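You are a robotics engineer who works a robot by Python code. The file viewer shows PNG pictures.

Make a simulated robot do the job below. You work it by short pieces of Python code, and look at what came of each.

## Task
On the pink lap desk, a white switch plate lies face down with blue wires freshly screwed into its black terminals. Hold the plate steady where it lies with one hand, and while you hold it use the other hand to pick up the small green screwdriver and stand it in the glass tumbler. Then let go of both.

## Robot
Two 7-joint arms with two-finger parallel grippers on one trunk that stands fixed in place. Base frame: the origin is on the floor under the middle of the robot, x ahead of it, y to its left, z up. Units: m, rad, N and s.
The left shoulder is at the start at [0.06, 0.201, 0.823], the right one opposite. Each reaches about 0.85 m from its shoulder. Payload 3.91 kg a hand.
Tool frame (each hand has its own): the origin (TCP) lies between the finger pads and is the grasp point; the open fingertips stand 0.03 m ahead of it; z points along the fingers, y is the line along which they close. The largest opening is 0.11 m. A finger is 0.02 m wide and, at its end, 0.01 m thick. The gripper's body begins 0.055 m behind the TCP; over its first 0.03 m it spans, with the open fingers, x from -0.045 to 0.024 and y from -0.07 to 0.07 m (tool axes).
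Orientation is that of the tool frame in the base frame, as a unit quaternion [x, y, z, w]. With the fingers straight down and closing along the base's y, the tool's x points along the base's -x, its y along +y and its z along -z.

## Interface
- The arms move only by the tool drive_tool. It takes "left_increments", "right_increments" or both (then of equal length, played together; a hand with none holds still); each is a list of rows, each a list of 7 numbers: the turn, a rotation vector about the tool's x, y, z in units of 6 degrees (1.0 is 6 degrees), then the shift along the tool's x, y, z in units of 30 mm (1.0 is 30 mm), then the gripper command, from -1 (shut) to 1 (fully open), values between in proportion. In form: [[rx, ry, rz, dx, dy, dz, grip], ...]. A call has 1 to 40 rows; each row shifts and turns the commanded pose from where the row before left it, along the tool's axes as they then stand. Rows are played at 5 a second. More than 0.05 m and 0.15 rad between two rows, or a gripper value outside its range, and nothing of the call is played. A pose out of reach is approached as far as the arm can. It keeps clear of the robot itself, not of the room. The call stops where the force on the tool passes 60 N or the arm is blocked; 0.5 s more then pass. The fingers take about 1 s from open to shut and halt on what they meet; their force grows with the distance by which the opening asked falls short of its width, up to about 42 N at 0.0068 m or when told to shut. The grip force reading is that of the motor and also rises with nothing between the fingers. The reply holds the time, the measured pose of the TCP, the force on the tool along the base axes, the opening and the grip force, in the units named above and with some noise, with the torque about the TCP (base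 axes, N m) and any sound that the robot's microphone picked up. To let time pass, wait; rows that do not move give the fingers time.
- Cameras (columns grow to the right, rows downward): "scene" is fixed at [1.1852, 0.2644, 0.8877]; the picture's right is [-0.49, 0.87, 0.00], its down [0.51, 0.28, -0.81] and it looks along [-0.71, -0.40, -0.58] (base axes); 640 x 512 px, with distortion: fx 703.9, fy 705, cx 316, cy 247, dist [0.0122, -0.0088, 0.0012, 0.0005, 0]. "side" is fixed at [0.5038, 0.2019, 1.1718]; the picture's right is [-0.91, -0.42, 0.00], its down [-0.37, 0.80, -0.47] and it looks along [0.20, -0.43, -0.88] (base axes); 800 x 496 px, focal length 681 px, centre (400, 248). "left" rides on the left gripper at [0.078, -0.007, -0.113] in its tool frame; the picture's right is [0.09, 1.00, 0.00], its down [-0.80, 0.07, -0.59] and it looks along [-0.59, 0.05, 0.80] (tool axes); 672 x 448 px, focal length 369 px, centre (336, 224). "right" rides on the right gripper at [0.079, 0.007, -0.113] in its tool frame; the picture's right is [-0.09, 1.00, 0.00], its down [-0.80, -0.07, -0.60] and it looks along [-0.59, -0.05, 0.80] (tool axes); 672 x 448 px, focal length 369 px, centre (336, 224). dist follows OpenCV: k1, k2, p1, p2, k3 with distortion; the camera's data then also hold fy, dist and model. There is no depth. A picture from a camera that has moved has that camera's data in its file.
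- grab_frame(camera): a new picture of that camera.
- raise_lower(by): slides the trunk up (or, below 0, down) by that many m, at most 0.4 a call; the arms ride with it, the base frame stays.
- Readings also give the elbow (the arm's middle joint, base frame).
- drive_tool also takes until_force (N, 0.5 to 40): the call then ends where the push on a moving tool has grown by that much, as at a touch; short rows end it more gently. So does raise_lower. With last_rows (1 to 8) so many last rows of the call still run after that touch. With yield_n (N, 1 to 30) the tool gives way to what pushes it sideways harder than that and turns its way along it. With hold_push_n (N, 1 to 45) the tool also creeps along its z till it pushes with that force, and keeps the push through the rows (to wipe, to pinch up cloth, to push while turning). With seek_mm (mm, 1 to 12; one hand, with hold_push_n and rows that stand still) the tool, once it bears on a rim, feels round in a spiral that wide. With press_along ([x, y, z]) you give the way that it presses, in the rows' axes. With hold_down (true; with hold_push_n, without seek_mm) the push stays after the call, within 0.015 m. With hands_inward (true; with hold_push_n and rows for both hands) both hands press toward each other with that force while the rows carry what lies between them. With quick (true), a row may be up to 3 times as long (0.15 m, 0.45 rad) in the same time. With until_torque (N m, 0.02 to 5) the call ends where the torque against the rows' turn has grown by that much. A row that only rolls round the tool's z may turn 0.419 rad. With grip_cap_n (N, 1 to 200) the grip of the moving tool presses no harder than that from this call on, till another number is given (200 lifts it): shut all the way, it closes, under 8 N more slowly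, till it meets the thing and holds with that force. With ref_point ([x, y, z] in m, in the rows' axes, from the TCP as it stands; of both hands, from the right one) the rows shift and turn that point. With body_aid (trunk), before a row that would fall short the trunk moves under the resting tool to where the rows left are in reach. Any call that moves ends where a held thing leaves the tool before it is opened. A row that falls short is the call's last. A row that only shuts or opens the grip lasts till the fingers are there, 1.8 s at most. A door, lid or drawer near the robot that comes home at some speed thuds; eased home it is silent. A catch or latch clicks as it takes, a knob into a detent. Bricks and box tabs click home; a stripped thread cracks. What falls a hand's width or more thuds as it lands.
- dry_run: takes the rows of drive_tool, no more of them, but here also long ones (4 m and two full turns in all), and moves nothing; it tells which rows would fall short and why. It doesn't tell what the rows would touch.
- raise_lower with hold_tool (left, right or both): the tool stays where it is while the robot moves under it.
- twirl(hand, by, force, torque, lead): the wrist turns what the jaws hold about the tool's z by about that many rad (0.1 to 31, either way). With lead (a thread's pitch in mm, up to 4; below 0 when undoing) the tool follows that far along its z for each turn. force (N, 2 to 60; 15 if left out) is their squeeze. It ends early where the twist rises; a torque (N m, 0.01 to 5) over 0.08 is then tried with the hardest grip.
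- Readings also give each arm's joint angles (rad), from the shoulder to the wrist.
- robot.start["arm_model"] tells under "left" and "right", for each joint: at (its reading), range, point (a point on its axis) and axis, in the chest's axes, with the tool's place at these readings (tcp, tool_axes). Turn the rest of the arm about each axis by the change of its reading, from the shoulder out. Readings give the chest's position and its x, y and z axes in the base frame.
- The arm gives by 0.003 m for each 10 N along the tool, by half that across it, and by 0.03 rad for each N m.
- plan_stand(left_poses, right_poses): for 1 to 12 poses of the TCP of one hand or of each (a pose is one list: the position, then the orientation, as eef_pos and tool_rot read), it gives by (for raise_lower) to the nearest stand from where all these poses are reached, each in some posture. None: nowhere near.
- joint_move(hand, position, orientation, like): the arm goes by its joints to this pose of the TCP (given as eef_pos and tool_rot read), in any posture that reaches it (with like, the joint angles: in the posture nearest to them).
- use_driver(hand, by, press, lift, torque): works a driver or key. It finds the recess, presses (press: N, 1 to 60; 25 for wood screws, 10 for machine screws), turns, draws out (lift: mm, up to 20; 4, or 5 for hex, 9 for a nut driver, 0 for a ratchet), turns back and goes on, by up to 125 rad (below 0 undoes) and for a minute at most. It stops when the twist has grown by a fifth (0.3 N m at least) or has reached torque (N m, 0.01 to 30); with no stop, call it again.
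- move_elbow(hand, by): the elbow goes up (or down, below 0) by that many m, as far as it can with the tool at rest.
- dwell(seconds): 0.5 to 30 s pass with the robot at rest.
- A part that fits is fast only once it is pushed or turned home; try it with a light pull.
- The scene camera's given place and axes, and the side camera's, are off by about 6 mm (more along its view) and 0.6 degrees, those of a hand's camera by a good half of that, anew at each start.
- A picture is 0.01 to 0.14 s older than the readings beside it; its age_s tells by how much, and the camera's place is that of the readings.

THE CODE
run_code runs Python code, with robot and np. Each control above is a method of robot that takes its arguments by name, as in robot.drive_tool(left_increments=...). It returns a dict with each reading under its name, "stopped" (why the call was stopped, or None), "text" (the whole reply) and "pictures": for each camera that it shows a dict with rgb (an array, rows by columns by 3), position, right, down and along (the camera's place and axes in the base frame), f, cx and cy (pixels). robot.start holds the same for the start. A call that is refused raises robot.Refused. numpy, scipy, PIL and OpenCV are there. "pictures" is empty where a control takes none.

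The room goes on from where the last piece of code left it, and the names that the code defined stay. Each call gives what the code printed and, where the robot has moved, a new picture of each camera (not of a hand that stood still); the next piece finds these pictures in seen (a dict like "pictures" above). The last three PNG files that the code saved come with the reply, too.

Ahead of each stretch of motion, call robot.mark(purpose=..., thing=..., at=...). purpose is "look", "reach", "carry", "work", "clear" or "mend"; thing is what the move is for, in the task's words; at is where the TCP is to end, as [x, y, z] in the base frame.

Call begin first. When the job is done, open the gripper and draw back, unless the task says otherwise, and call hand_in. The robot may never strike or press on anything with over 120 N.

Request:
begin()

```text
The code runs in /workdir/runs/start0.
t: 0.0
left_eef_pos: [0.5409, 0.1811, 0.5727]
left_tool_rot: [0.0, 1.0, -0.001, 0.001]
left_contact_force: [-0.5, -0.8, -0.6]
left_wrist_torque: [0.0, -0.01, -0.01]
left_opening: 0.11
left_finger_force: 0.1
left_joint angles: [-0.08, 0.974, -0.115, 1.475, -0.382, 0.737, 0.304]
left_elbow: [0.3379, 0.249, 1.0087]
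right_eef_pos: [0.4288, -0.2472, 0.5552]
right_tool_rot: [-0.001, 1.0, -0.001, -0.001]
right_contact_force: [0.2, -0.5, -0.8]
right_wrist_torque: [-0.01, -0.02, 0.0]
right_opening: 0.1101
right_finger_force: 0.2
right_joint angles: [0.026, 0.792, -0.183, 1.915, -0.525, 0.44, 0.326]
right_elbow: [0.3025, -0.2907, 1.0427]
trunk travel left (down, up): [-0.267, 0.323]
chest position: [0.0021, -0.0006, 0.8224]
chest axes: [[1.0, -0.0002, -0.0024], [0.0002, 1.0, 0.0002], [0.0024, -0.0002, 1.0]]
at 0 s; pictures: scene, right, left, side
```

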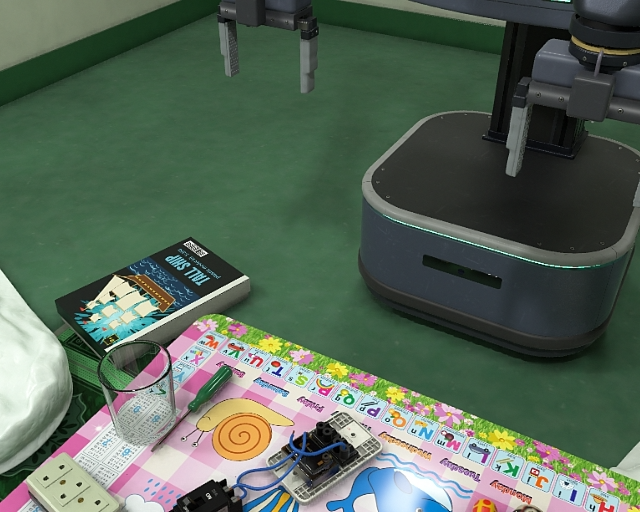

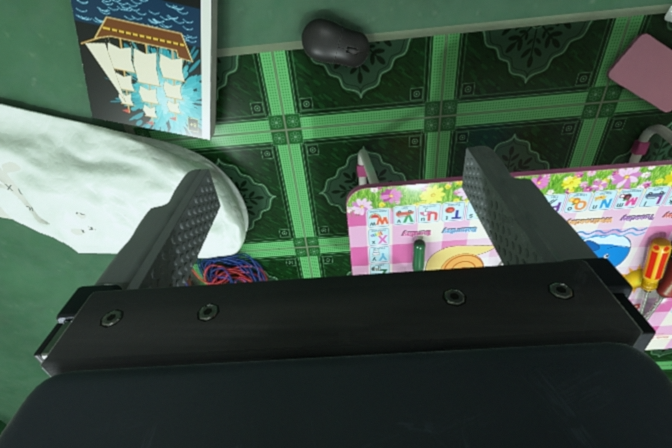

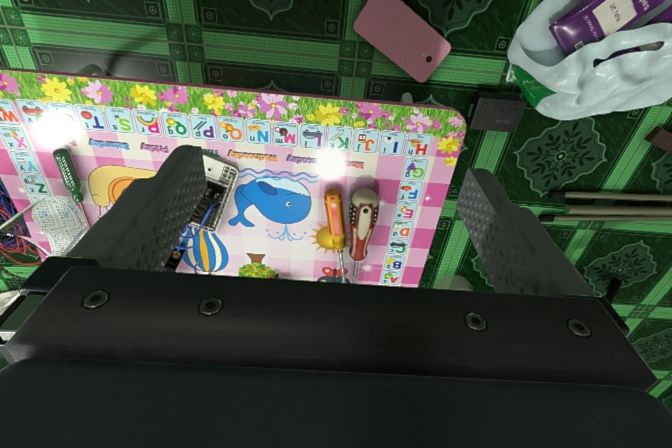

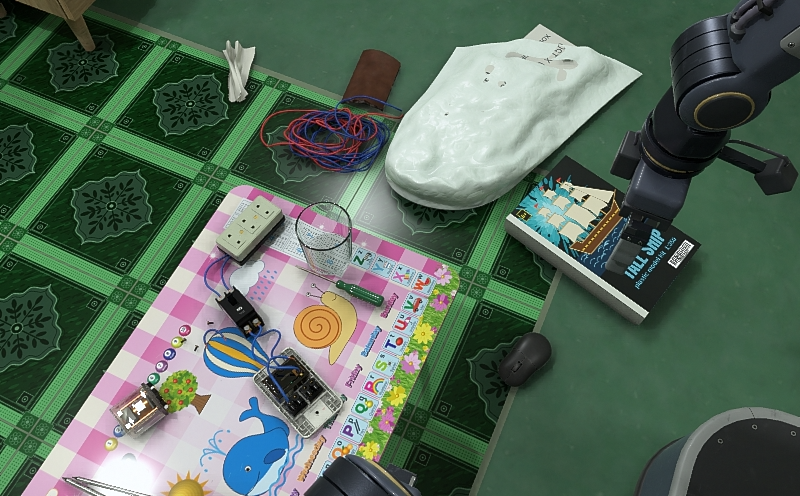

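```python
from PIL import Image
import cv2
S=robot.start
print(S.keys())
P=S['pictures']
for k,v in P.items():
    print(k,{a:(b if a!='rgb' else b.shape) for a,b in v.items()})
def crop(p,box,s,name):
    im=Image.fromarray(p['rgb']).crop(box); im=im.resize((im.width*s,im.height*s),Image.LANCZOS); im.save(name)
crop(P['scene'],(70,310,400,512),4,'a.png')
crop(P['side'],(190,180,420,450),5,'b.png')
crop(P['left'],(0,100,300,300),4,'c.png')
print(S['arm_model'])
```

```text
dict_keys(['stopped', 'text', 't', 'left_eef_pos', 'left_tool_rot', 'left_contact_force', 'left_wrist_torque', 'left_opening', 'left_finger_force', 'left_joint angles', 'left_elbow', 'right_eef_pos', 'right_tool_rot', 'right_contact_force', 'right_wrist_torque', 'right_opening', 'right_finger_force', 'right_joint angles', 'right_elbow', 'trunk travel left (down, up)', 'chest position', 'chest axes', 'pictures', 'arm_model'])
scene {'position': array([1.1852, 0.2644, 0.8877]), 'right': array([-0.4882,  0.8727,  0.    ]), 'down': array([ 0.5086,  0.2845, -0.8127]), 'along': array([-0.7092, -0.3968, -0.5827]), 'f': 703.9, 'cx': 316.0, 'cy': 247.0, 'fy': 705.0, 'dist': array([ 0.0122, -0.0088,  0.0012,  0.0005,  0.    ]), 'model': 'radial', 'age_s': 0.124, 'rgb': (512, 640, 3)}
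right {'position': array([ 0.3504, -0.2394,  0.668 ]), 'right': array([8.760e-02, 9.962e-01, 8.000e-04]), 'down': array([ 0.8021, -0.0711,  0.5929]), 'along': array([ 0.5906, -0.0513, -0.8053]), 'f': 368.9, 'cx': 336.0, 'cy': 224.0, 'age_s': 0.12, 'rgb': (448, 672, 3)}
left {'position': array([0.4622, 0.175 , 0.6863]), 'right': array([-0.0883,  0.9961, -0.0013]), 'down': array([0.8009, 0.0718, 0.5945]), 'along': array([ 0.5923,  0.0515, -0.8041]), 'f': 368.9, 'cx': 336.0, 'cy': 224.0, 'age_s': 0.113, 'rgb': (448, 672, 3)}
side {'position': array([0.5038, 0.2019, 1.1718]), 'right': array([-0.9073, -0.4204,  0.    ]), 'down': array([-0.3714,  0.8016, -0.4685]), 'along': array([ 0.197 , -0.4251, -0.8835]), 'f': 681.4, 'cx': 400.0, 'cy': 248.0, 'age_s': 0.126, 'rgb': (496, 800, 3)}
{'left': {'at': [-0.08011, 0.9732, -0.11572, 1.4748, -0.38205, 0.73688, 0.30404], 'range': [[-2.25147, 2.25147], [-1.46608, 2.05949], [-2.56563, 2.56563], [0.03491, 2.6529], [-2.86234, 2.86234], [-2.00713, 2.00713], [-3.00197, 3.00197]], 'point': [[0.0584, 0.1463, -0.1508], [0.058, 0.2016, 0.0003], [0.1414, 0.2148, 0.0564], [0.3361, 0.2458, 0.1873], [0.4004, 0.2256, 0.1137], [0.5371, 0.1827, -0.0428], [0.5374, 0.1826, -0.1128]], 'axis': [[-0.0023, 0.3431, 0.9393], [0.0808, 0.9363, -0.3418], [-0.8227, -0.1309, -0.5532], [0.0154, 0.9676, -0.2518], [-0.6445, 0.2022, 0.7375], [0.2993, 0.9541, 0.0], [-0.0044, 0.0014, 1.0]], 'slides': [False, False, False, False, False, False, False], 'tcp': [0.538, 0.1824, -0.2478], 'tool_axes': [[-1.0, -0.0001, -0.0044], [-0.0001, 1.0, -0.0014], [0.0044, -0.0014, -1.0]]}, 'right': {'at': [0.02653, 0.79325, -0.18309, 1.91463, -0.52622, 0.43947, 0.32568], 'range': [[-2.25147, 2.25147], [-1.46608, 2.05949], [-2.56563, 2.56563], [0.03491, 2.6529], [-2.86234, 2.86234], [-2.00713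, 2.00713], [-3.00197, 3.00197]], 'point': [[0.0584, -0.1461, -0.1508], [0.058, -0.2013, 0.0004], [0.1301, -0.2274, 0.0668], [0.2982, -0.2885, 0.2216], [0.3388, -0.2749, 0.1314], [0.4251, -0.2461, -0.0603], [0.4254, -0.2461, -0.1303]], 'axis': [[0.0023, 0.3427, -0.9394], [0.0257, 0.9391, 0.3427], [0.7108, -0.2582, 0.6544], [0.1533, 0.9647, 0.2142], [0.4067, 0.136, -0.9034], [-0.3198, 0.9475, -0.0014], [0.0039, -0.0002, -1.0]], 'slides': [False, False, False, False, False, False, False], 'tcp': [0.4259, -0.2461, -0.2653], 'tool_axes': [[-1.0, 0.0002, -0.0039], [0.0002, 1.0, -0.0002], [0.0039, -0.0002, -1.0]]}}
at 0 s; pictures: a.png, b.png, c.png
```

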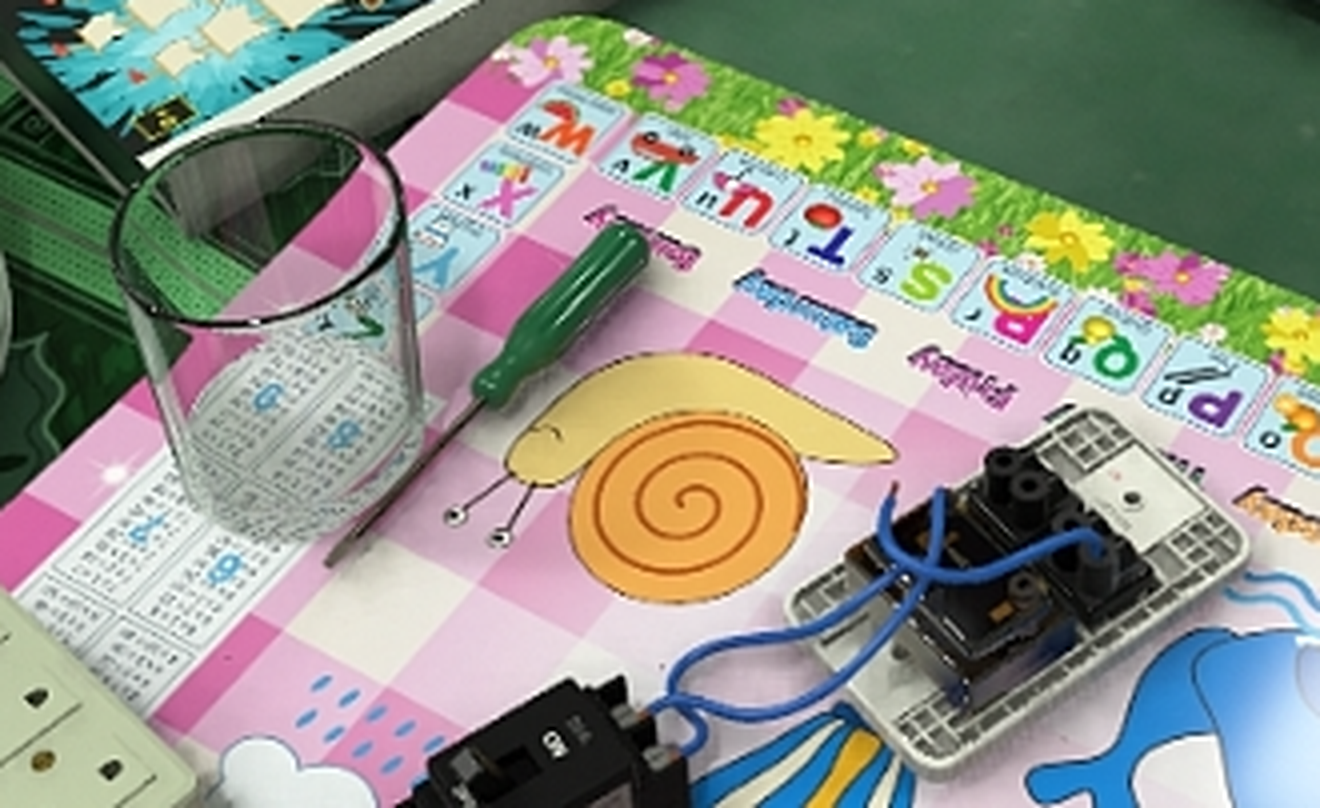

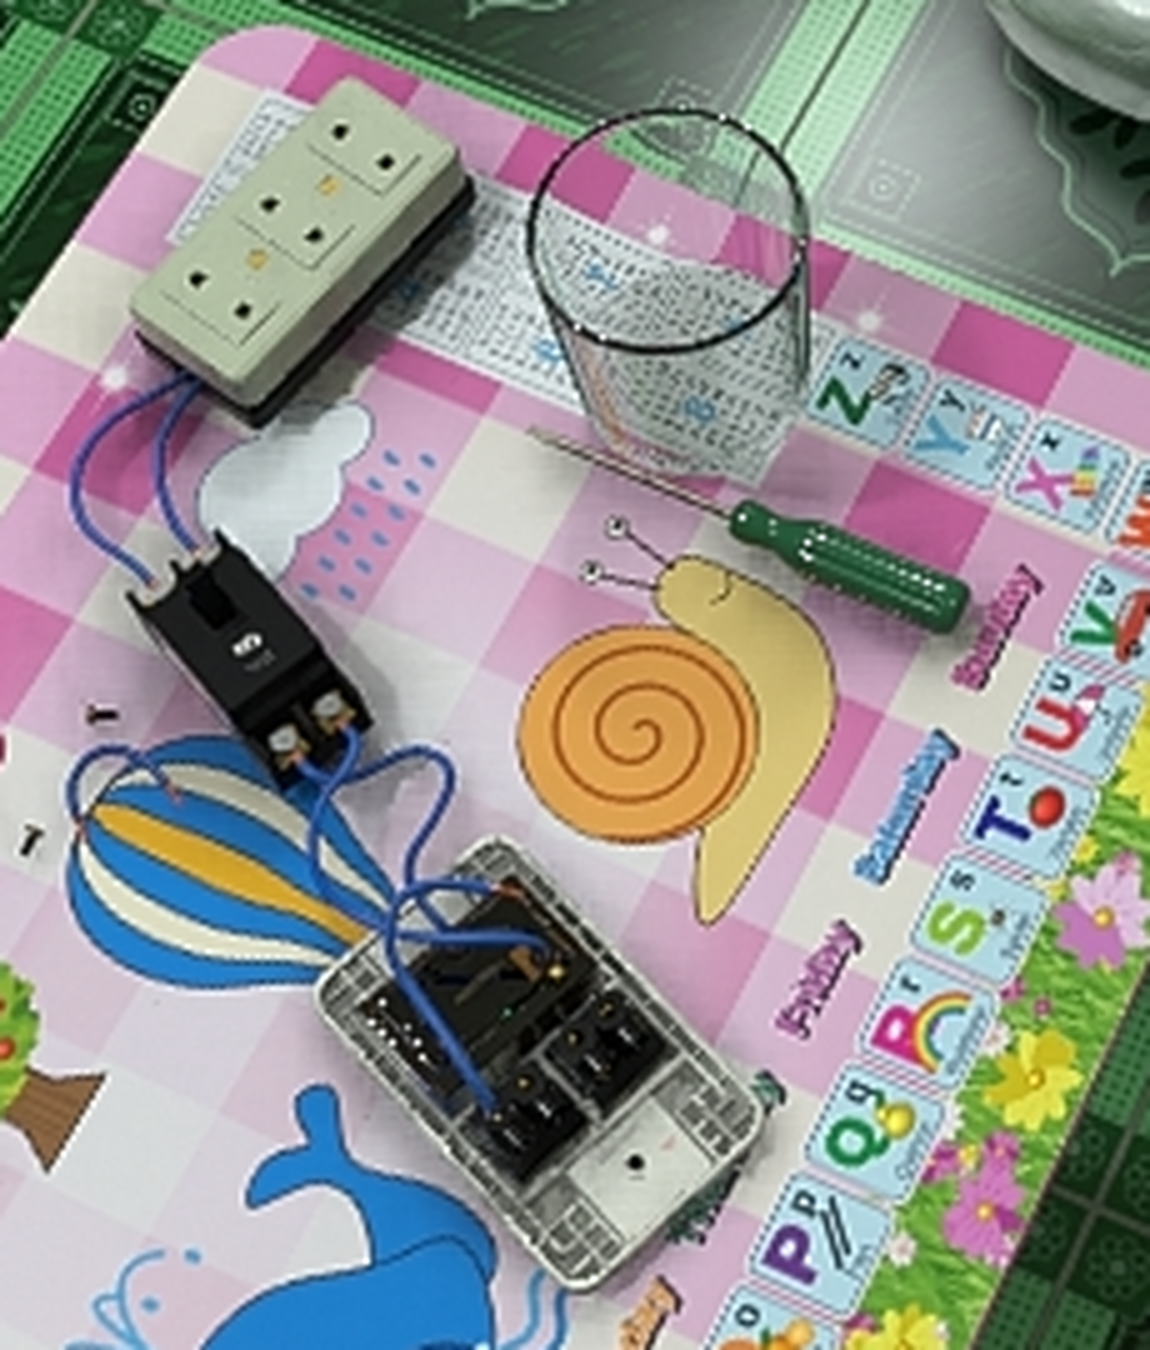

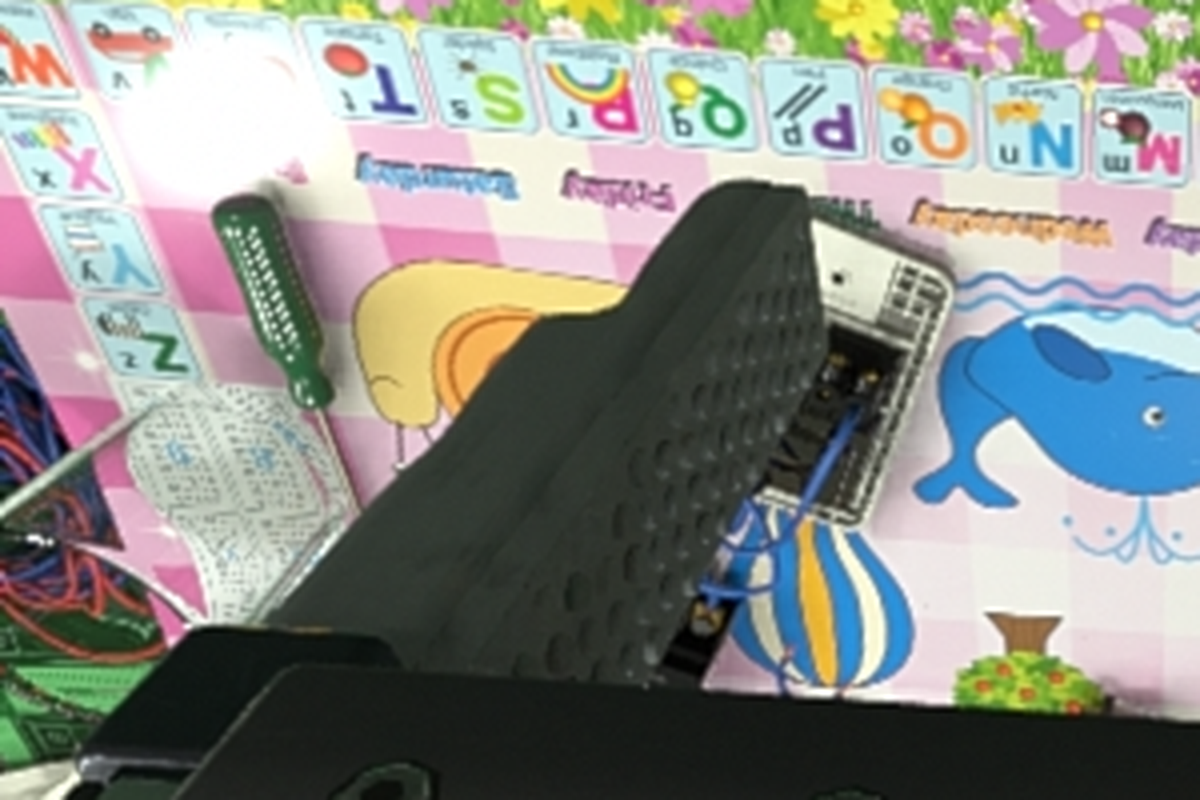

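```python
from scipy.spatial.transform import Rotation as Rot
from scipy.optimize import least_squares
np.set_printoptions(precision=4,suppress=True,linewidth=160)
def mkcam(p):
    R=np.array([p['right'],p['down'],p['along']],float)
    u,s,vt=np.linalg.svd(R); R=u@vt
    return dict(R=R,c=np.array(p['position'],float),fx=p['f'],fy=p.get('fy',p['f']),cx=p['cx'],cy=p['cy'],dist=np.array(p.get('dist',np.zeros(5)),float),rgb=p['rgb'])
def proj(c,X):
    X=np.atleast_2d(X); Y=(X-c['c'])@c['R'].T
    x=Y[:,0]/Y[:,2]; y=Y[:,1]/Y[:,2]; k1,k2,p1,p2,k3=c['dist']; r=x*x+y*y
    d=1+k1*r+k2*r*r+k3*r**3
    xd=x*d+2*p1*x*y+p2*(r+2*x*x); yd=y*d+p1*(r+2*y*y)+2*p2*x*y
    return np.c_[c['fx']*xd+c['cx'],c['fy']*yd+c['cy']]
def ray(c,uv):
    K=np.array([[c['fx'],0,c['cx']],[0,c['fy'],c['cy']],[0,0,1]])
    n=cv2.undistortPoints(np.array([[uv]],float),K,c['dist'])[0,0]
    d=c['R'].T@np.array([n[0],n[1],1]); return d/np.linalg.norm(d)
def tri(obs):
    A=np.zeros((3,3)); b=np.zeros(3)
    for c,uv in obs:
        d=ray(c,uv); M=np.eye(3)-np.outer(d,d); A+=M; b+=M@c['c']
    X=np.linalg.solve(A,b)
    return X,[np.round(proj(c,X)[0]-uv,1) for c,uv in obs]
def onz(c,uv,z):
    d=ray(c,uv); return c['c']+d*(z-c['c'][2])/d[2]
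# average several still frames for lower noise
AV={}
for k in P:
    fr=[robot.grab_frame(camera=k)['pictures'][k] for i in range(5)]
    q=dict(P[k]); q['rgb']=np.mean([f['rgb'].astype(float) for f in fr]+[P[k]['rgb'].astype(float)],0).astype(np.uint8)
    for a in ['position','right','down','along']: q[a]=np.mean([f[a] for f in fr]+[P[k][a]],0)
    AV[k]=q
C={k:mkcam(v) for k,v in AV.items()}
sa=lambda x,y:(70+x/4,310+y/4)
sb=lambda x,y:(190+x/5,180+y/5)
sc=lambda x,y:(x/4,100+y/4)
pts={'eye1':[('scene',sa(456,517)),('side',sb(616,527))],
'eye2':[('scene',sa(498,539)),('side',sb(591,572))],
'tomato':[('scene',sa(822,216)),('side',sb(1044,806)),('left',sc(345,59))],
'hole':[('scene',sa(1132,498)),('side',sb(635,1162)),('left',sc(838,277))],
'tip':[('scene',sa(329,564)),('side',sb(528,431))],
'neck':[('scene',sa(486,398)),('side',sb(733,516)),('left',sc(318,405))],
'butt':[('scene',sa(633,236)),('side',sb(960,610)),('left',sc(241,203))]}
for k,o in pts.items(): print(k,tri([(C[a],b) for a,b in o]))
```

```text
eye1 (array([ 0.8007, -0.128 ,  0.2429]), [array([-3.6, -1.8]), array([-0.5,  3. ])])
eye2 (array([ 0.8008, -0.1125,  0.2425]), [array([-3.2, -1.6]), array([-0.5,  2.7])])
tomato (array([ 0.6475, -0.1041,  0.2465]), [array([-5.6, -5.2]), array([0., 1.]), array([ 8.4, -0.1])])
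hole (array([0.7055, 0.0363, 0.2518]), [array([-6.1, -4.3]), array([-0.7,  0.5]), array([ 5.8, -0.9])])
tip (array([ 0.8366, -0.1419,  0.2531]), [array([-3.2, -1.6]), array([-0.4,  2.6])])
neck (array([ 0.7675, -0.1438,  0.2581]), [array([-5.5, -5.8]), array([-0.2,  0.7]), array([ 7.1, -1.2])])
butt (array([ 0.693 , -0.1442,  0.2579]), [array([-5.5, -5.3]), array([0. , 1.3]), array([ 7.6, -0.4])])
at 0 s; pictures: none, as the robot has not moved
```

```python
def rect(c,z,x0=0.58,x1=1.05,y0=-0.28,y1=0.40,res=0.001):
    xs=np.arange(x0,x1,res); ys=np.arange(y0,y1,res)
    Xg,Yg=np.meshgrid(xs,ys,indexing='ij')
    uv=proj(c,np.c_[Xg.ravel(),Yg.ravel(),np.full(Xg.size,z)]).reshape(*Xg.shape,2).astype(np.float32)
    return cv2.remap(c['rgb'],uv[...,0],uv[...,1],cv2.INTER_CUBIC),uv
RE={k:rect(C[k],0.245) for k in C}
Image.fromarray(np.vstack([np.hstack([RE['scene'][0],RE['side'][0]]),np.hstack([RE['left'][0],RE['right'][0]])])).save('a.png')
```

```text
at 0 s; pictures: a.png
```

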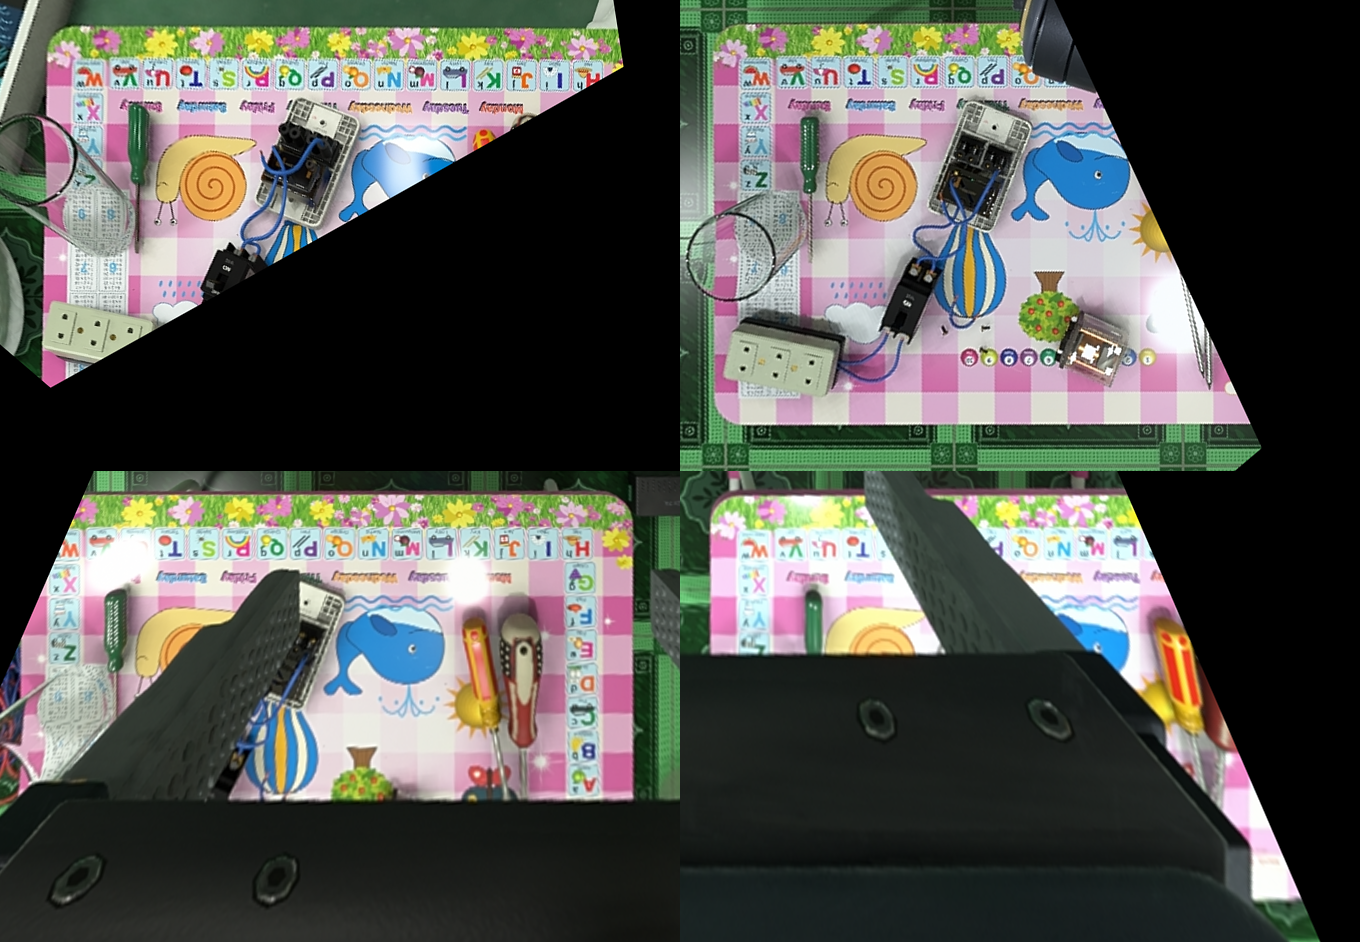

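```python
def prep(im):
    g=im.astype(np.float32); g=cv2.GaussianBlur(g,(0,0),1.0)-cv2.GaussianBlur(g,(0,0),6); return g
def match(ca,cb,z,box=(0.58,1.05,-0.28,0.40),res=0.001,h=14,sr=22,step=14,thr=0.8):
    A,ua=rect(ca,z,*box,res=res); B,ub=rect(cb,z,*box,res=res); A=prep(A); B=prep(B); out=[]
    def ok(u,c): return (u[...,0].min()>1) and (u[...,1].min()>1) and u[...,0].max()<c['rgb'].shape[1]-2 and u[...,1].max()<c['rgb'].shape[0]-2
    for i in range(h+sr,A.shape[0]-h-sr,step):
        for j in range(h+sr,A.shape[1]-h-sr,step):
            T=A[i-h:i+h+1,j-h:j+h+1]
            if T.std()<6 or not ok(ua[i-h:i+h+1,j-h:j+h+1],ca): continue
            g=T.mean(2); gx,gy=np.gradient(g); ev=np.linalg.eigvalsh(np.array([[(gx*gx).sum(),(gx*gy).sum()],[(gx*gy).sum(),(gy*gy).sum()]]))
            if ev[0]<0.2*ev[1]: continue
            m=cv2.matchTemplate(B[i-h-sr:i+h+sr+1,j-h-sr:j+h+sr+1],T,cv2.TM_CCOEFF_NORMED)
            a,b=np.unravel_index(m.argmax(),m.shape)
            if m[a,b]<thr or a in(0,2*sr) or b in (0,2*sr): continue
            da=0.5*(m[a-1,b]-m[a+1,b])/(m[a-1,b]-2*m[a,b]+m[a+1,b]); db=0.5*(m[a,b-1]-m[a,b+1])/(m[a,b-1]-2*m[a,b]+m[a,b+1])
            Xa=np.array([box[0]+i*res,box[2]+j*res,z]); Xb=Xa+np.array([a+da-sr,b+db-sr,0])*res
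            out.append((proj(ca,Xa)[0],proj(cb,Xb)[0]))
    return np.array(out)
def rays(c,uv):
    K=np.array([[c['fx'],0,c['cx']],[0,c['fy'],c['cy']],[0,0,1]])
    n=cv2.undistortPoints(np.ascontiguousarray(uv,dtype=float).reshape(-1,1,2),K,c['dist'])[:,0]
    return np.c_[n,np.ones(len(n))]@c['R']
def onzs(c,uv,z):
    d=rays(c,uv); return c['c']+d*((z-c['c'][2])/d[:,2])[:,None]
def adj(c,p):
    q=dict(c); q['R']=Rot.from_rotvec(p[:3]).as_matrix()@c['R']; q['c']=c['c']+c['R'].T@p[3:]; return q
names=['scene','side','left','right']
V={k:(k,C[k]) for k in names}   # view -> (camera, raw data)
M=[]
import itertools
for a,b in itertools.combinations(names,2):
    m=match(C[a],C[b],0.245); print(a,b,len(m))
    if len(m): M.append((a,b,0,m))
for a,b in [('side','right'),('side','left'),('left','right')]:
    m=match(C[a],C[b],0.003,box=(0.35,1.0,-0.6,0.4),res=0.002,sr=14,step=12); print('floor',a,b,len(m))
    if len(m): M.append((a,b,1,m))
def solve(zprior=None,x0=None):
    def res(x):
        cc={v:adj(c,x[6*names.index(k):6*names.index(k)+6]) for v,(k,c) in V.items()}; r=[]
        for a,b,l,m in M:
            e=(onzs(cc[a],m[:,0],x[24+l])-onzs(cc[b],m[:,1],x[24+l]))[:,:2].ravel()/(0.0005*(1+l))
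            r.append(np.sign(e)*np.sqrt(np.log1p(e*e)))
        for i,k in enumerate(names):
            s=1 if i<2 else 0.55
            r.append(x[6*i:6*i+3]/(0.007*s)); r.append(x[6*i+3:6*i+6]/(np.array([0.004,0.004,0.007])*s))
        r.append([(x[25]-0.002)/0.002])
        if zprior: r.append([(x[24]-zprior)/0.001])
        return np.concatenate(r)
    if x0 is None: x0=np.r_[np.zeros(24),0.245,0.002]
    s=least_squares(res,x0,x_scale=0.005)
    cov=np.linalg.inv(s.jac.T@s.jac)
    print(s.x[:24].reshape(4,6),s.x[24:],np.sqrt(np.diag(cov))[24:],np.median(np.abs(s.fun)))
    return s.x
X=solve()
CC={k:adj(C[k],X[6*i:6*i+6]) for i,k in enumerate(names)}
for k,o in pts.items(): print(k,tri([(CC[a],np.array(b)-0.5) for a,b in o]))
```

```text
scene side 186
scene left 179
scene right 129
side left 183
side right 92
left right 91
floor side right 100
floor side left 4
floor left right 28
[[-0.0103  0.0076  0.0061 -0.0034 -0.0032  0.0029]
 [-0.0028 -0.0007 -0.0027  0.0032  0.0009  0.0032]
 [-0.0026 -0.0013  0.0004 -0.     -0.0007  0.0037]
 [-0.0027  0.0006 -0.0008  0.0017  0.0014 -0.0017]] [0.2518 0.0019] [0.0014 0.0018] 0.1707224067465015
eye1 (array([ 0.7979, -0.134 ,  0.2519]), [array([-0.1, -0.1]), array([-0. ,  0.1])])
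eye2 (array([ 0.7979, -0.1185,  0.2516]), [array([0.2, 0.1]), array([ 0. , -0.2])])
tomato (array([ 0.6454, -0.108 ,  0.2518]), [array([0.1, 0.2]), array([0.5, 0. ]), array([0.1, 0.5])])
hole (array([0.7019, 0.032 , 0.2585]), [array([0.1, 0.2]), array([0.3, 0.1]), array([-0.1,  0.3])])
tip (array([ 0.8337, -0.1477,  0.2614]), [array([0.2, 0.1]), array([ 0. , -0.1])])
neck (array([ 0.765 , -0.1479,  0.2614]), [array([-0.2, -0.1]), array([0.1, 0.2]), array([0. , 0.1])])
butt (array([ 0.6909, -0.1483,  0.262 ]), [array([0. , 0.4]), array([0.4, 0.4]), array([-0.6,  0.5])])
at 0 s; pictures: none, as the robot has not moved
```

```python
ZD=X[24]
rim_sc=[sa(*p) for p in [(113,248),(130,296),(180,320),(240,324),(310,306),(370,268),(399,215),(385,165),(340,132),(280,124),(210,142),(145,187)]]
rim_sd=[sb(*p) for p in [(531,240),(548,300),(600,339),(660,350),(730,335),(785,290),(804,235),(787,165),(735,121),(675,109),(610,125),(555,172)]]
def rr(x):
    return np.concatenate([np.linalg.norm(onzs(CC[k],np.array(u)-0.5,x[2])[:,:2]-x[:2],axis=1)-x[3] for k,u in [('scene',rim_sc),('side',rim_sd)]])
s=least_squares(rr,[0.8,-0.18,0.35,0.04]); print(s.x,s.fun); TUM=s.x
def over(c,box,s,lines,name):
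    im=np.array(Image.fromarray(c['rgb']).crop(box).resize(((box[2]-box[0])*s,(box[3]-box[1])*s),Image.LANCZOS))
    for L in lines:
        uv=(proj(c,L)+0.5-np.array(box[:2]))*s
        if len(uv)==1: cv2.circle(im,tuple(uv[0].astype(int)),4,(255,0,0),1)
        else: cv2.polylines(im,[uv.astype(np.int32)],False,(255,0,0),1)
    Image.fromarray(im).save(name)
th=np.linspace(0,2*np.pi,60)
circ=lambda x,y,z,r: np.c_[x+r*np.cos(th),y+r*np.sin(th),np.full(60,z)]
over(CC['scene'],(250,395,400,512),9,[],'a.png')
over(CC['side'],(240,335,360,450),10,[],'b.png')
over(CC['scene'],(85,330,245,470),8,[circ(*TUM),circ(TUM[0],TUM[1],ZD,0.033)],'c.png')
```

```text
[ 0.7992 -0.189   0.3416  0.0384] [-0.0001  0.0009 -0.     -0.0006 -0.001  -0.0004 -0.0003 -0.0005  0.0004  0.0005 -0.0011 -0.0018  0.      0.001   0.0006  0.0001  0.0003  0.0004 -0.0003
  0.0001  0.0009  0.001   0.0003 -0.0005]
at 0 s; pictures: a.png, b.png, c.png
```

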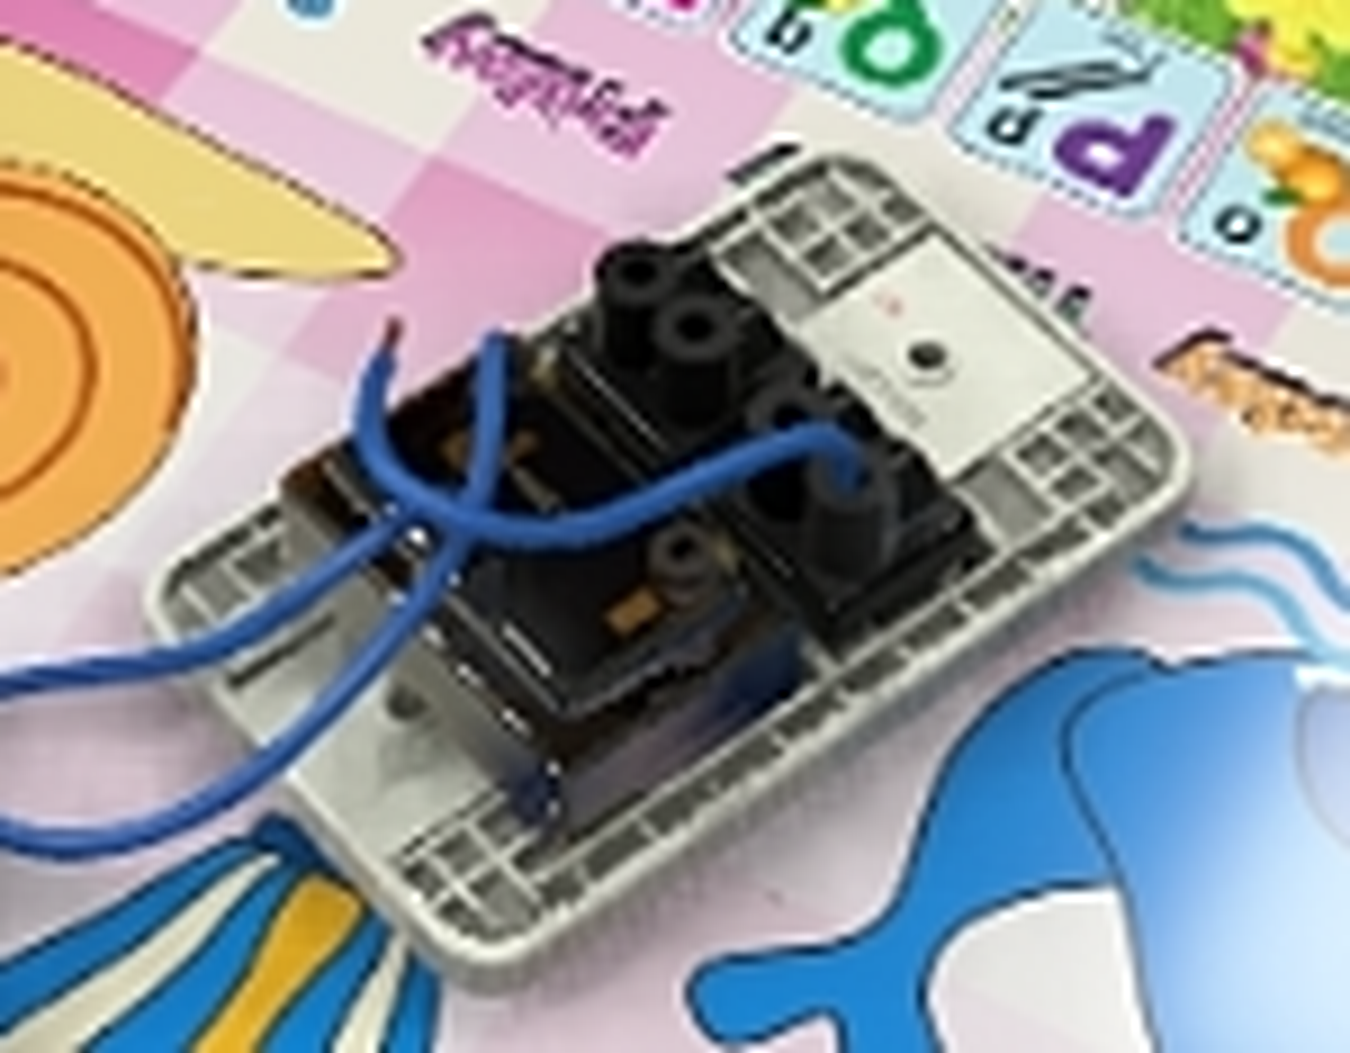

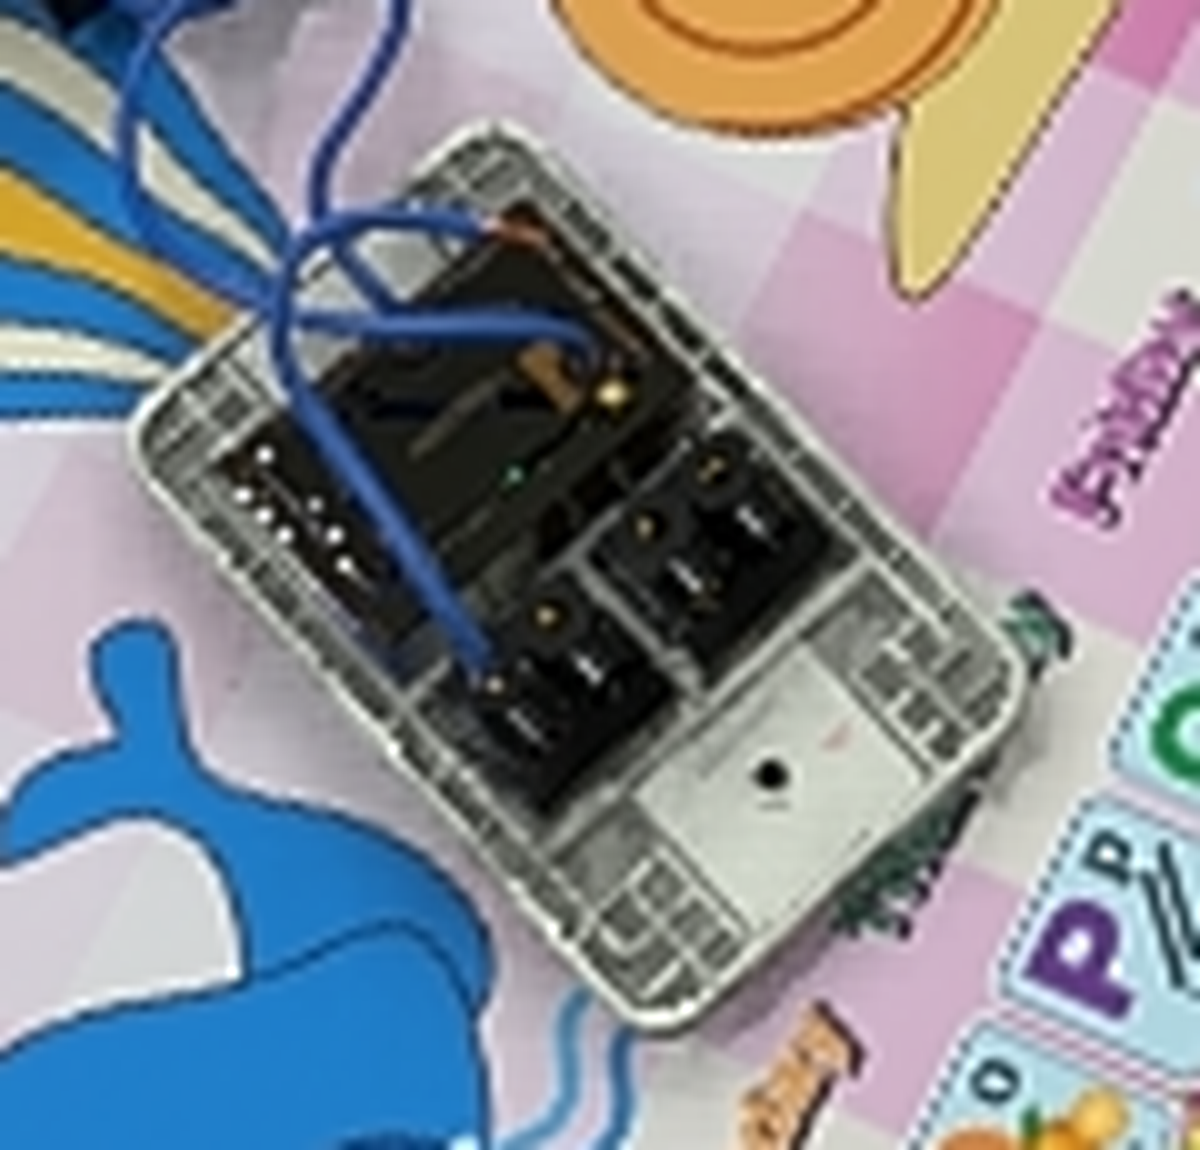

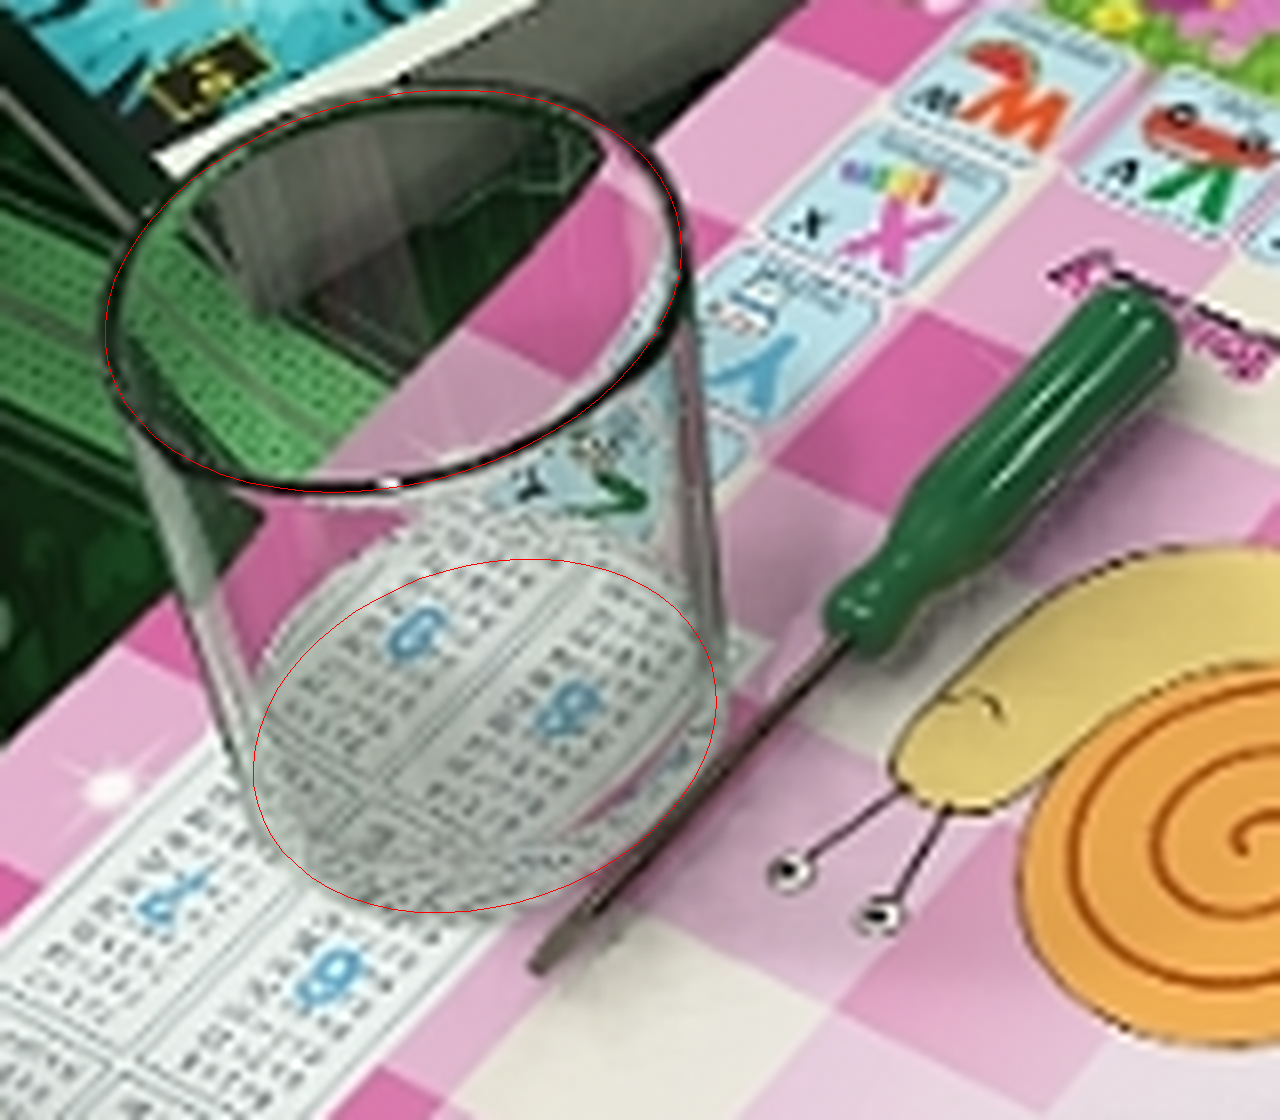

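```python
sa2=lambda x,y:np.array((250+x/9,395+y/9))-0.5
sb2=lambda x,y:np.array((240+x/10,335+y/10))-0.5
pp={'hole':((926,355),(771,774)),'c_near_R':((838,150),(1022,680)),'c_near_L':((1188,468),(660,1027)),'c_far_L':((487,968),(130,435)),'c_far_R':((148,592),(490,125)),
'pad1':((932,232),(925,780)),'pad2':((1092,374),(752,932)),'pad3':((800,332),(800,640)),'pad4':((950,478),(635,795)),
'term1':((638,268),(712,462)),'term2':((693,327),(645,523)),'term4':((850,485),(492,680)),'wire_end':((397,320),(545,238)),'wiretop':((820,432),(470,640))}
PP={}
for k,(a,b) in pp.items():
    r=tri([(CC['scene'],sa2(*a)),(CC['side'],sb2(*b))]); PP[k]=r[0]; print(k,r)
ims=[rect(CC[k],0.261,0.66,0.86,-0.19,0.09,0.0004)[0] for k in ['scene','side']]
Image.fromarray(np.vstack(ims)).save('a.png')
```

```text
hole (array([0.7022, 0.0319, 0.2591]), [array([0.1, 0. ]), array([ 0. , -0.1])])
c_near_R (array([0.6775, 0.0064, 0.2584]), [array([0.1, 0. ]), array([ 0. , -0.1])])
c_near_L (array([0.7002, 0.0674, 0.2571]), [array([0.1, 0. ]), array([ 0. , -0.1])])
c_far_L (array([0.8045, 0.0278, 0.2577]), [array([-0.5, -0.2]), array([-0.1,  0.4])])
c_far_R (array([ 0.7811, -0.0327,  0.2594]), [array([0.2, 0.1]), array([ 0. , -0.2])])
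pad1 (array([0.6833, 0.0235, 0.258 ]), [array([0.4, 0.2]), array([ 0.1, -0.3])])
pad2 (array([0.6946, 0.0515, 0.2592]), [array([0.2, 0.1]), array([ 0.1, -0.2])])
pad3 (array([0.7069, 0.0154, 0.2592]), [array([-0.9, -0.4]), array([-0.2,  0.8])])
pad4 (array([0.7174, 0.0425, 0.2587]), [array([-0.4, -0.2]), array([-0.1,  0.3])])
term1 (array([0.7243, 0.0025, 0.2806]), [array([-0.2, -0.1]), array([-0. ,  0.2])])
term2 (array([0.7286, 0.0131, 0.2802]), [array([0.1, 0.1]), array([ 0. , -0.1])])
term4 (array([0.7377, 0.0396, 0.2769]), [array([0.1, 0.1]), array([ 0. , -0.1])])
wire_end (array([ 0.7558, -0.0125,  0.2943]), [array([-0., -0.]), array([-0.,  0.])])
wiretop (array([0.7403, 0.0373, 0.2875]), [array([0.7, 0.3]), array([ 0.2, -0.6])])
at 0 s; pictures: a.png
```

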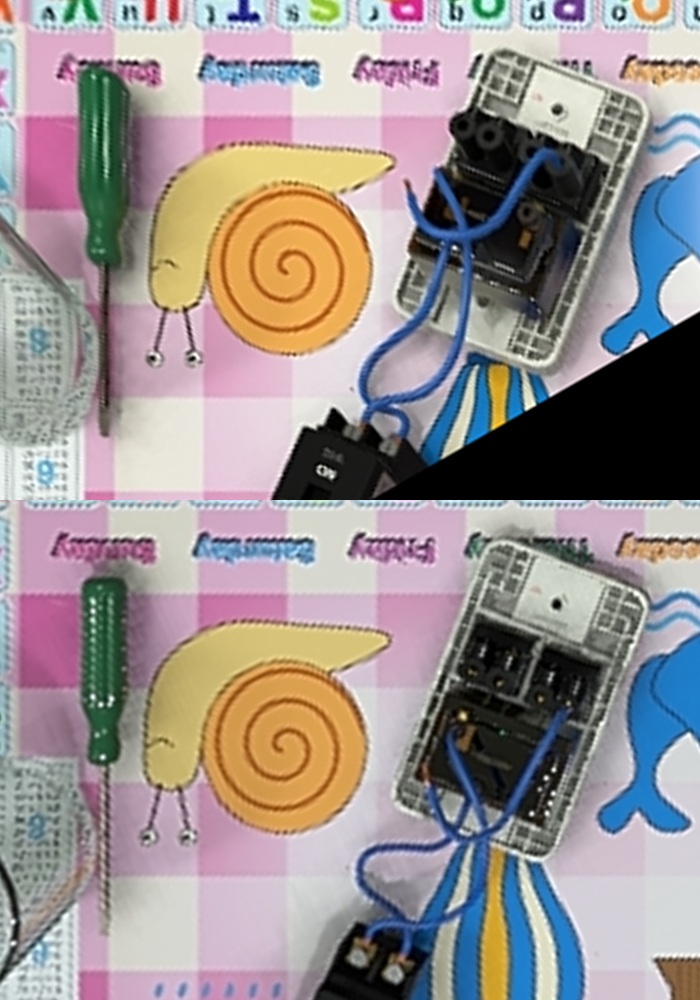

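```python
AM=S['arm_model']
def fk(h,q,chest):
    m=AM[h]; R=np.eye(3); t=np.zeros(3); ps=[]
    for i in range(7):
        a=np.array(m['axis'][i]); a=a/np.linalg.norm(a); p=np.array(m['point'][i])
        ps.append(R@p+t+chest)
        Ri=Rot.from_rotvec(a*(q[i]-m['at'][i])).as_matrix()
        t=t+R@(p-Ri@p); R=R@Ri
    return R@np.array(m['tcp'])+t+chest, R@np.array(m['tool_axes']).T, np.array(ps)
def ik(h,p,R,chest,q0):
    lo,hi=np.array(AM[h]['range']).T
    def f(q):
        a,b,_=fk(h,q,chest); return np.r_[(a-p)*1000,Rot.from_matrix(R.T@b).as_rotvec()*200,(q-q0)*1.0]
    s=least_squares(f,np.clip(q0,lo+1e-3,hi-1e-3),bounds=(lo,hi)); return s.x,np.linalg.norm(s.fun[:6])
D=np.diag([-1.,1,-1])
rz=lambda d:Rot.from_euler('z',d,degrees=True).as_matrix()
ry=lambda d:Rot.from_euler('y',d,degrees=True).as_matrix()
rx=lambda d:Rot.from_euler('x',d,degrees=True).as_matrix()
def ori(az,tilt,roll=0): return rz(az)@ry(-tilt)@D@rz(roll)
pose=lambda p,R:list(map(float,np.r_[p,Rot.from_matrix(R).as_quat()]))
PC=np.mean([PP[k] for k in ['c_near_R','c_near_L','c_far_L','c_far_R']],0)
u=PP['c_far_L']+PP['c_far_R']-PP['c_near_L']-PP['c_near_R']; u[2]=0; u/=np.linalg.norm(u); PAZ=np.degrees(np.arctan2(u[1],u[0])); print(PC,PAZ)
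for tilt in [0,5,10,15,20]:
    R=ori(PAZ,tilt); tip=PC-0.025*u; tip[2]=ZD+0.002+0.01*np.sin(np.radians(tilt)); p=tip-0.03*R[:,2]
    print(tilt,robot.plan_stand(left_poses=[pose(p,R)])['text'], ik('left',p,R,np.array([0.002,0,0.60]),np.array(AM['left']['at'])))
over(CC['scene'],(200,0,340,110),6,[],'a.png')
over(CC['scene'],(480,0,640,230),5,[],'b.png')
over(CC['right'],(80,120,640,320),2,[],'c.png')
```

```text
[0.7408 0.0172 0.2582] -20.72658940509987
0 by: None (array([-0.188 ,  1.8036, -0.0427,  0.0349, -0.3073,  1.2863, -0.0953]), np.float64(28.003914280397204))
5 by: None (array([-0.1839,  1.8052, -0.0359,  0.0349, -0.3054,  1.2466, -0.1003]), np.float64(13.91459862646998))
10 by: None (array([-0.1797,  1.787 , -0.0252,  0.078 , -0.3091,  1.1825, -0.0994]), np.float64(0.2290832298707296))
15 by: None (array([-0.1713,  1.6002,  0.0008,  0.4867, -0.375 ,  0.8859, -0.0189]), np.float64(0.02561136017564052))
20 by: None (array([-0.1619,  1.5202,  0.0031,  0.6799, -0.4206,  0.6918,  0.0352]), np.float64(0.01358528856708534))
at 0 s; pictures: scene, side, a.png, b.png, c.png
```

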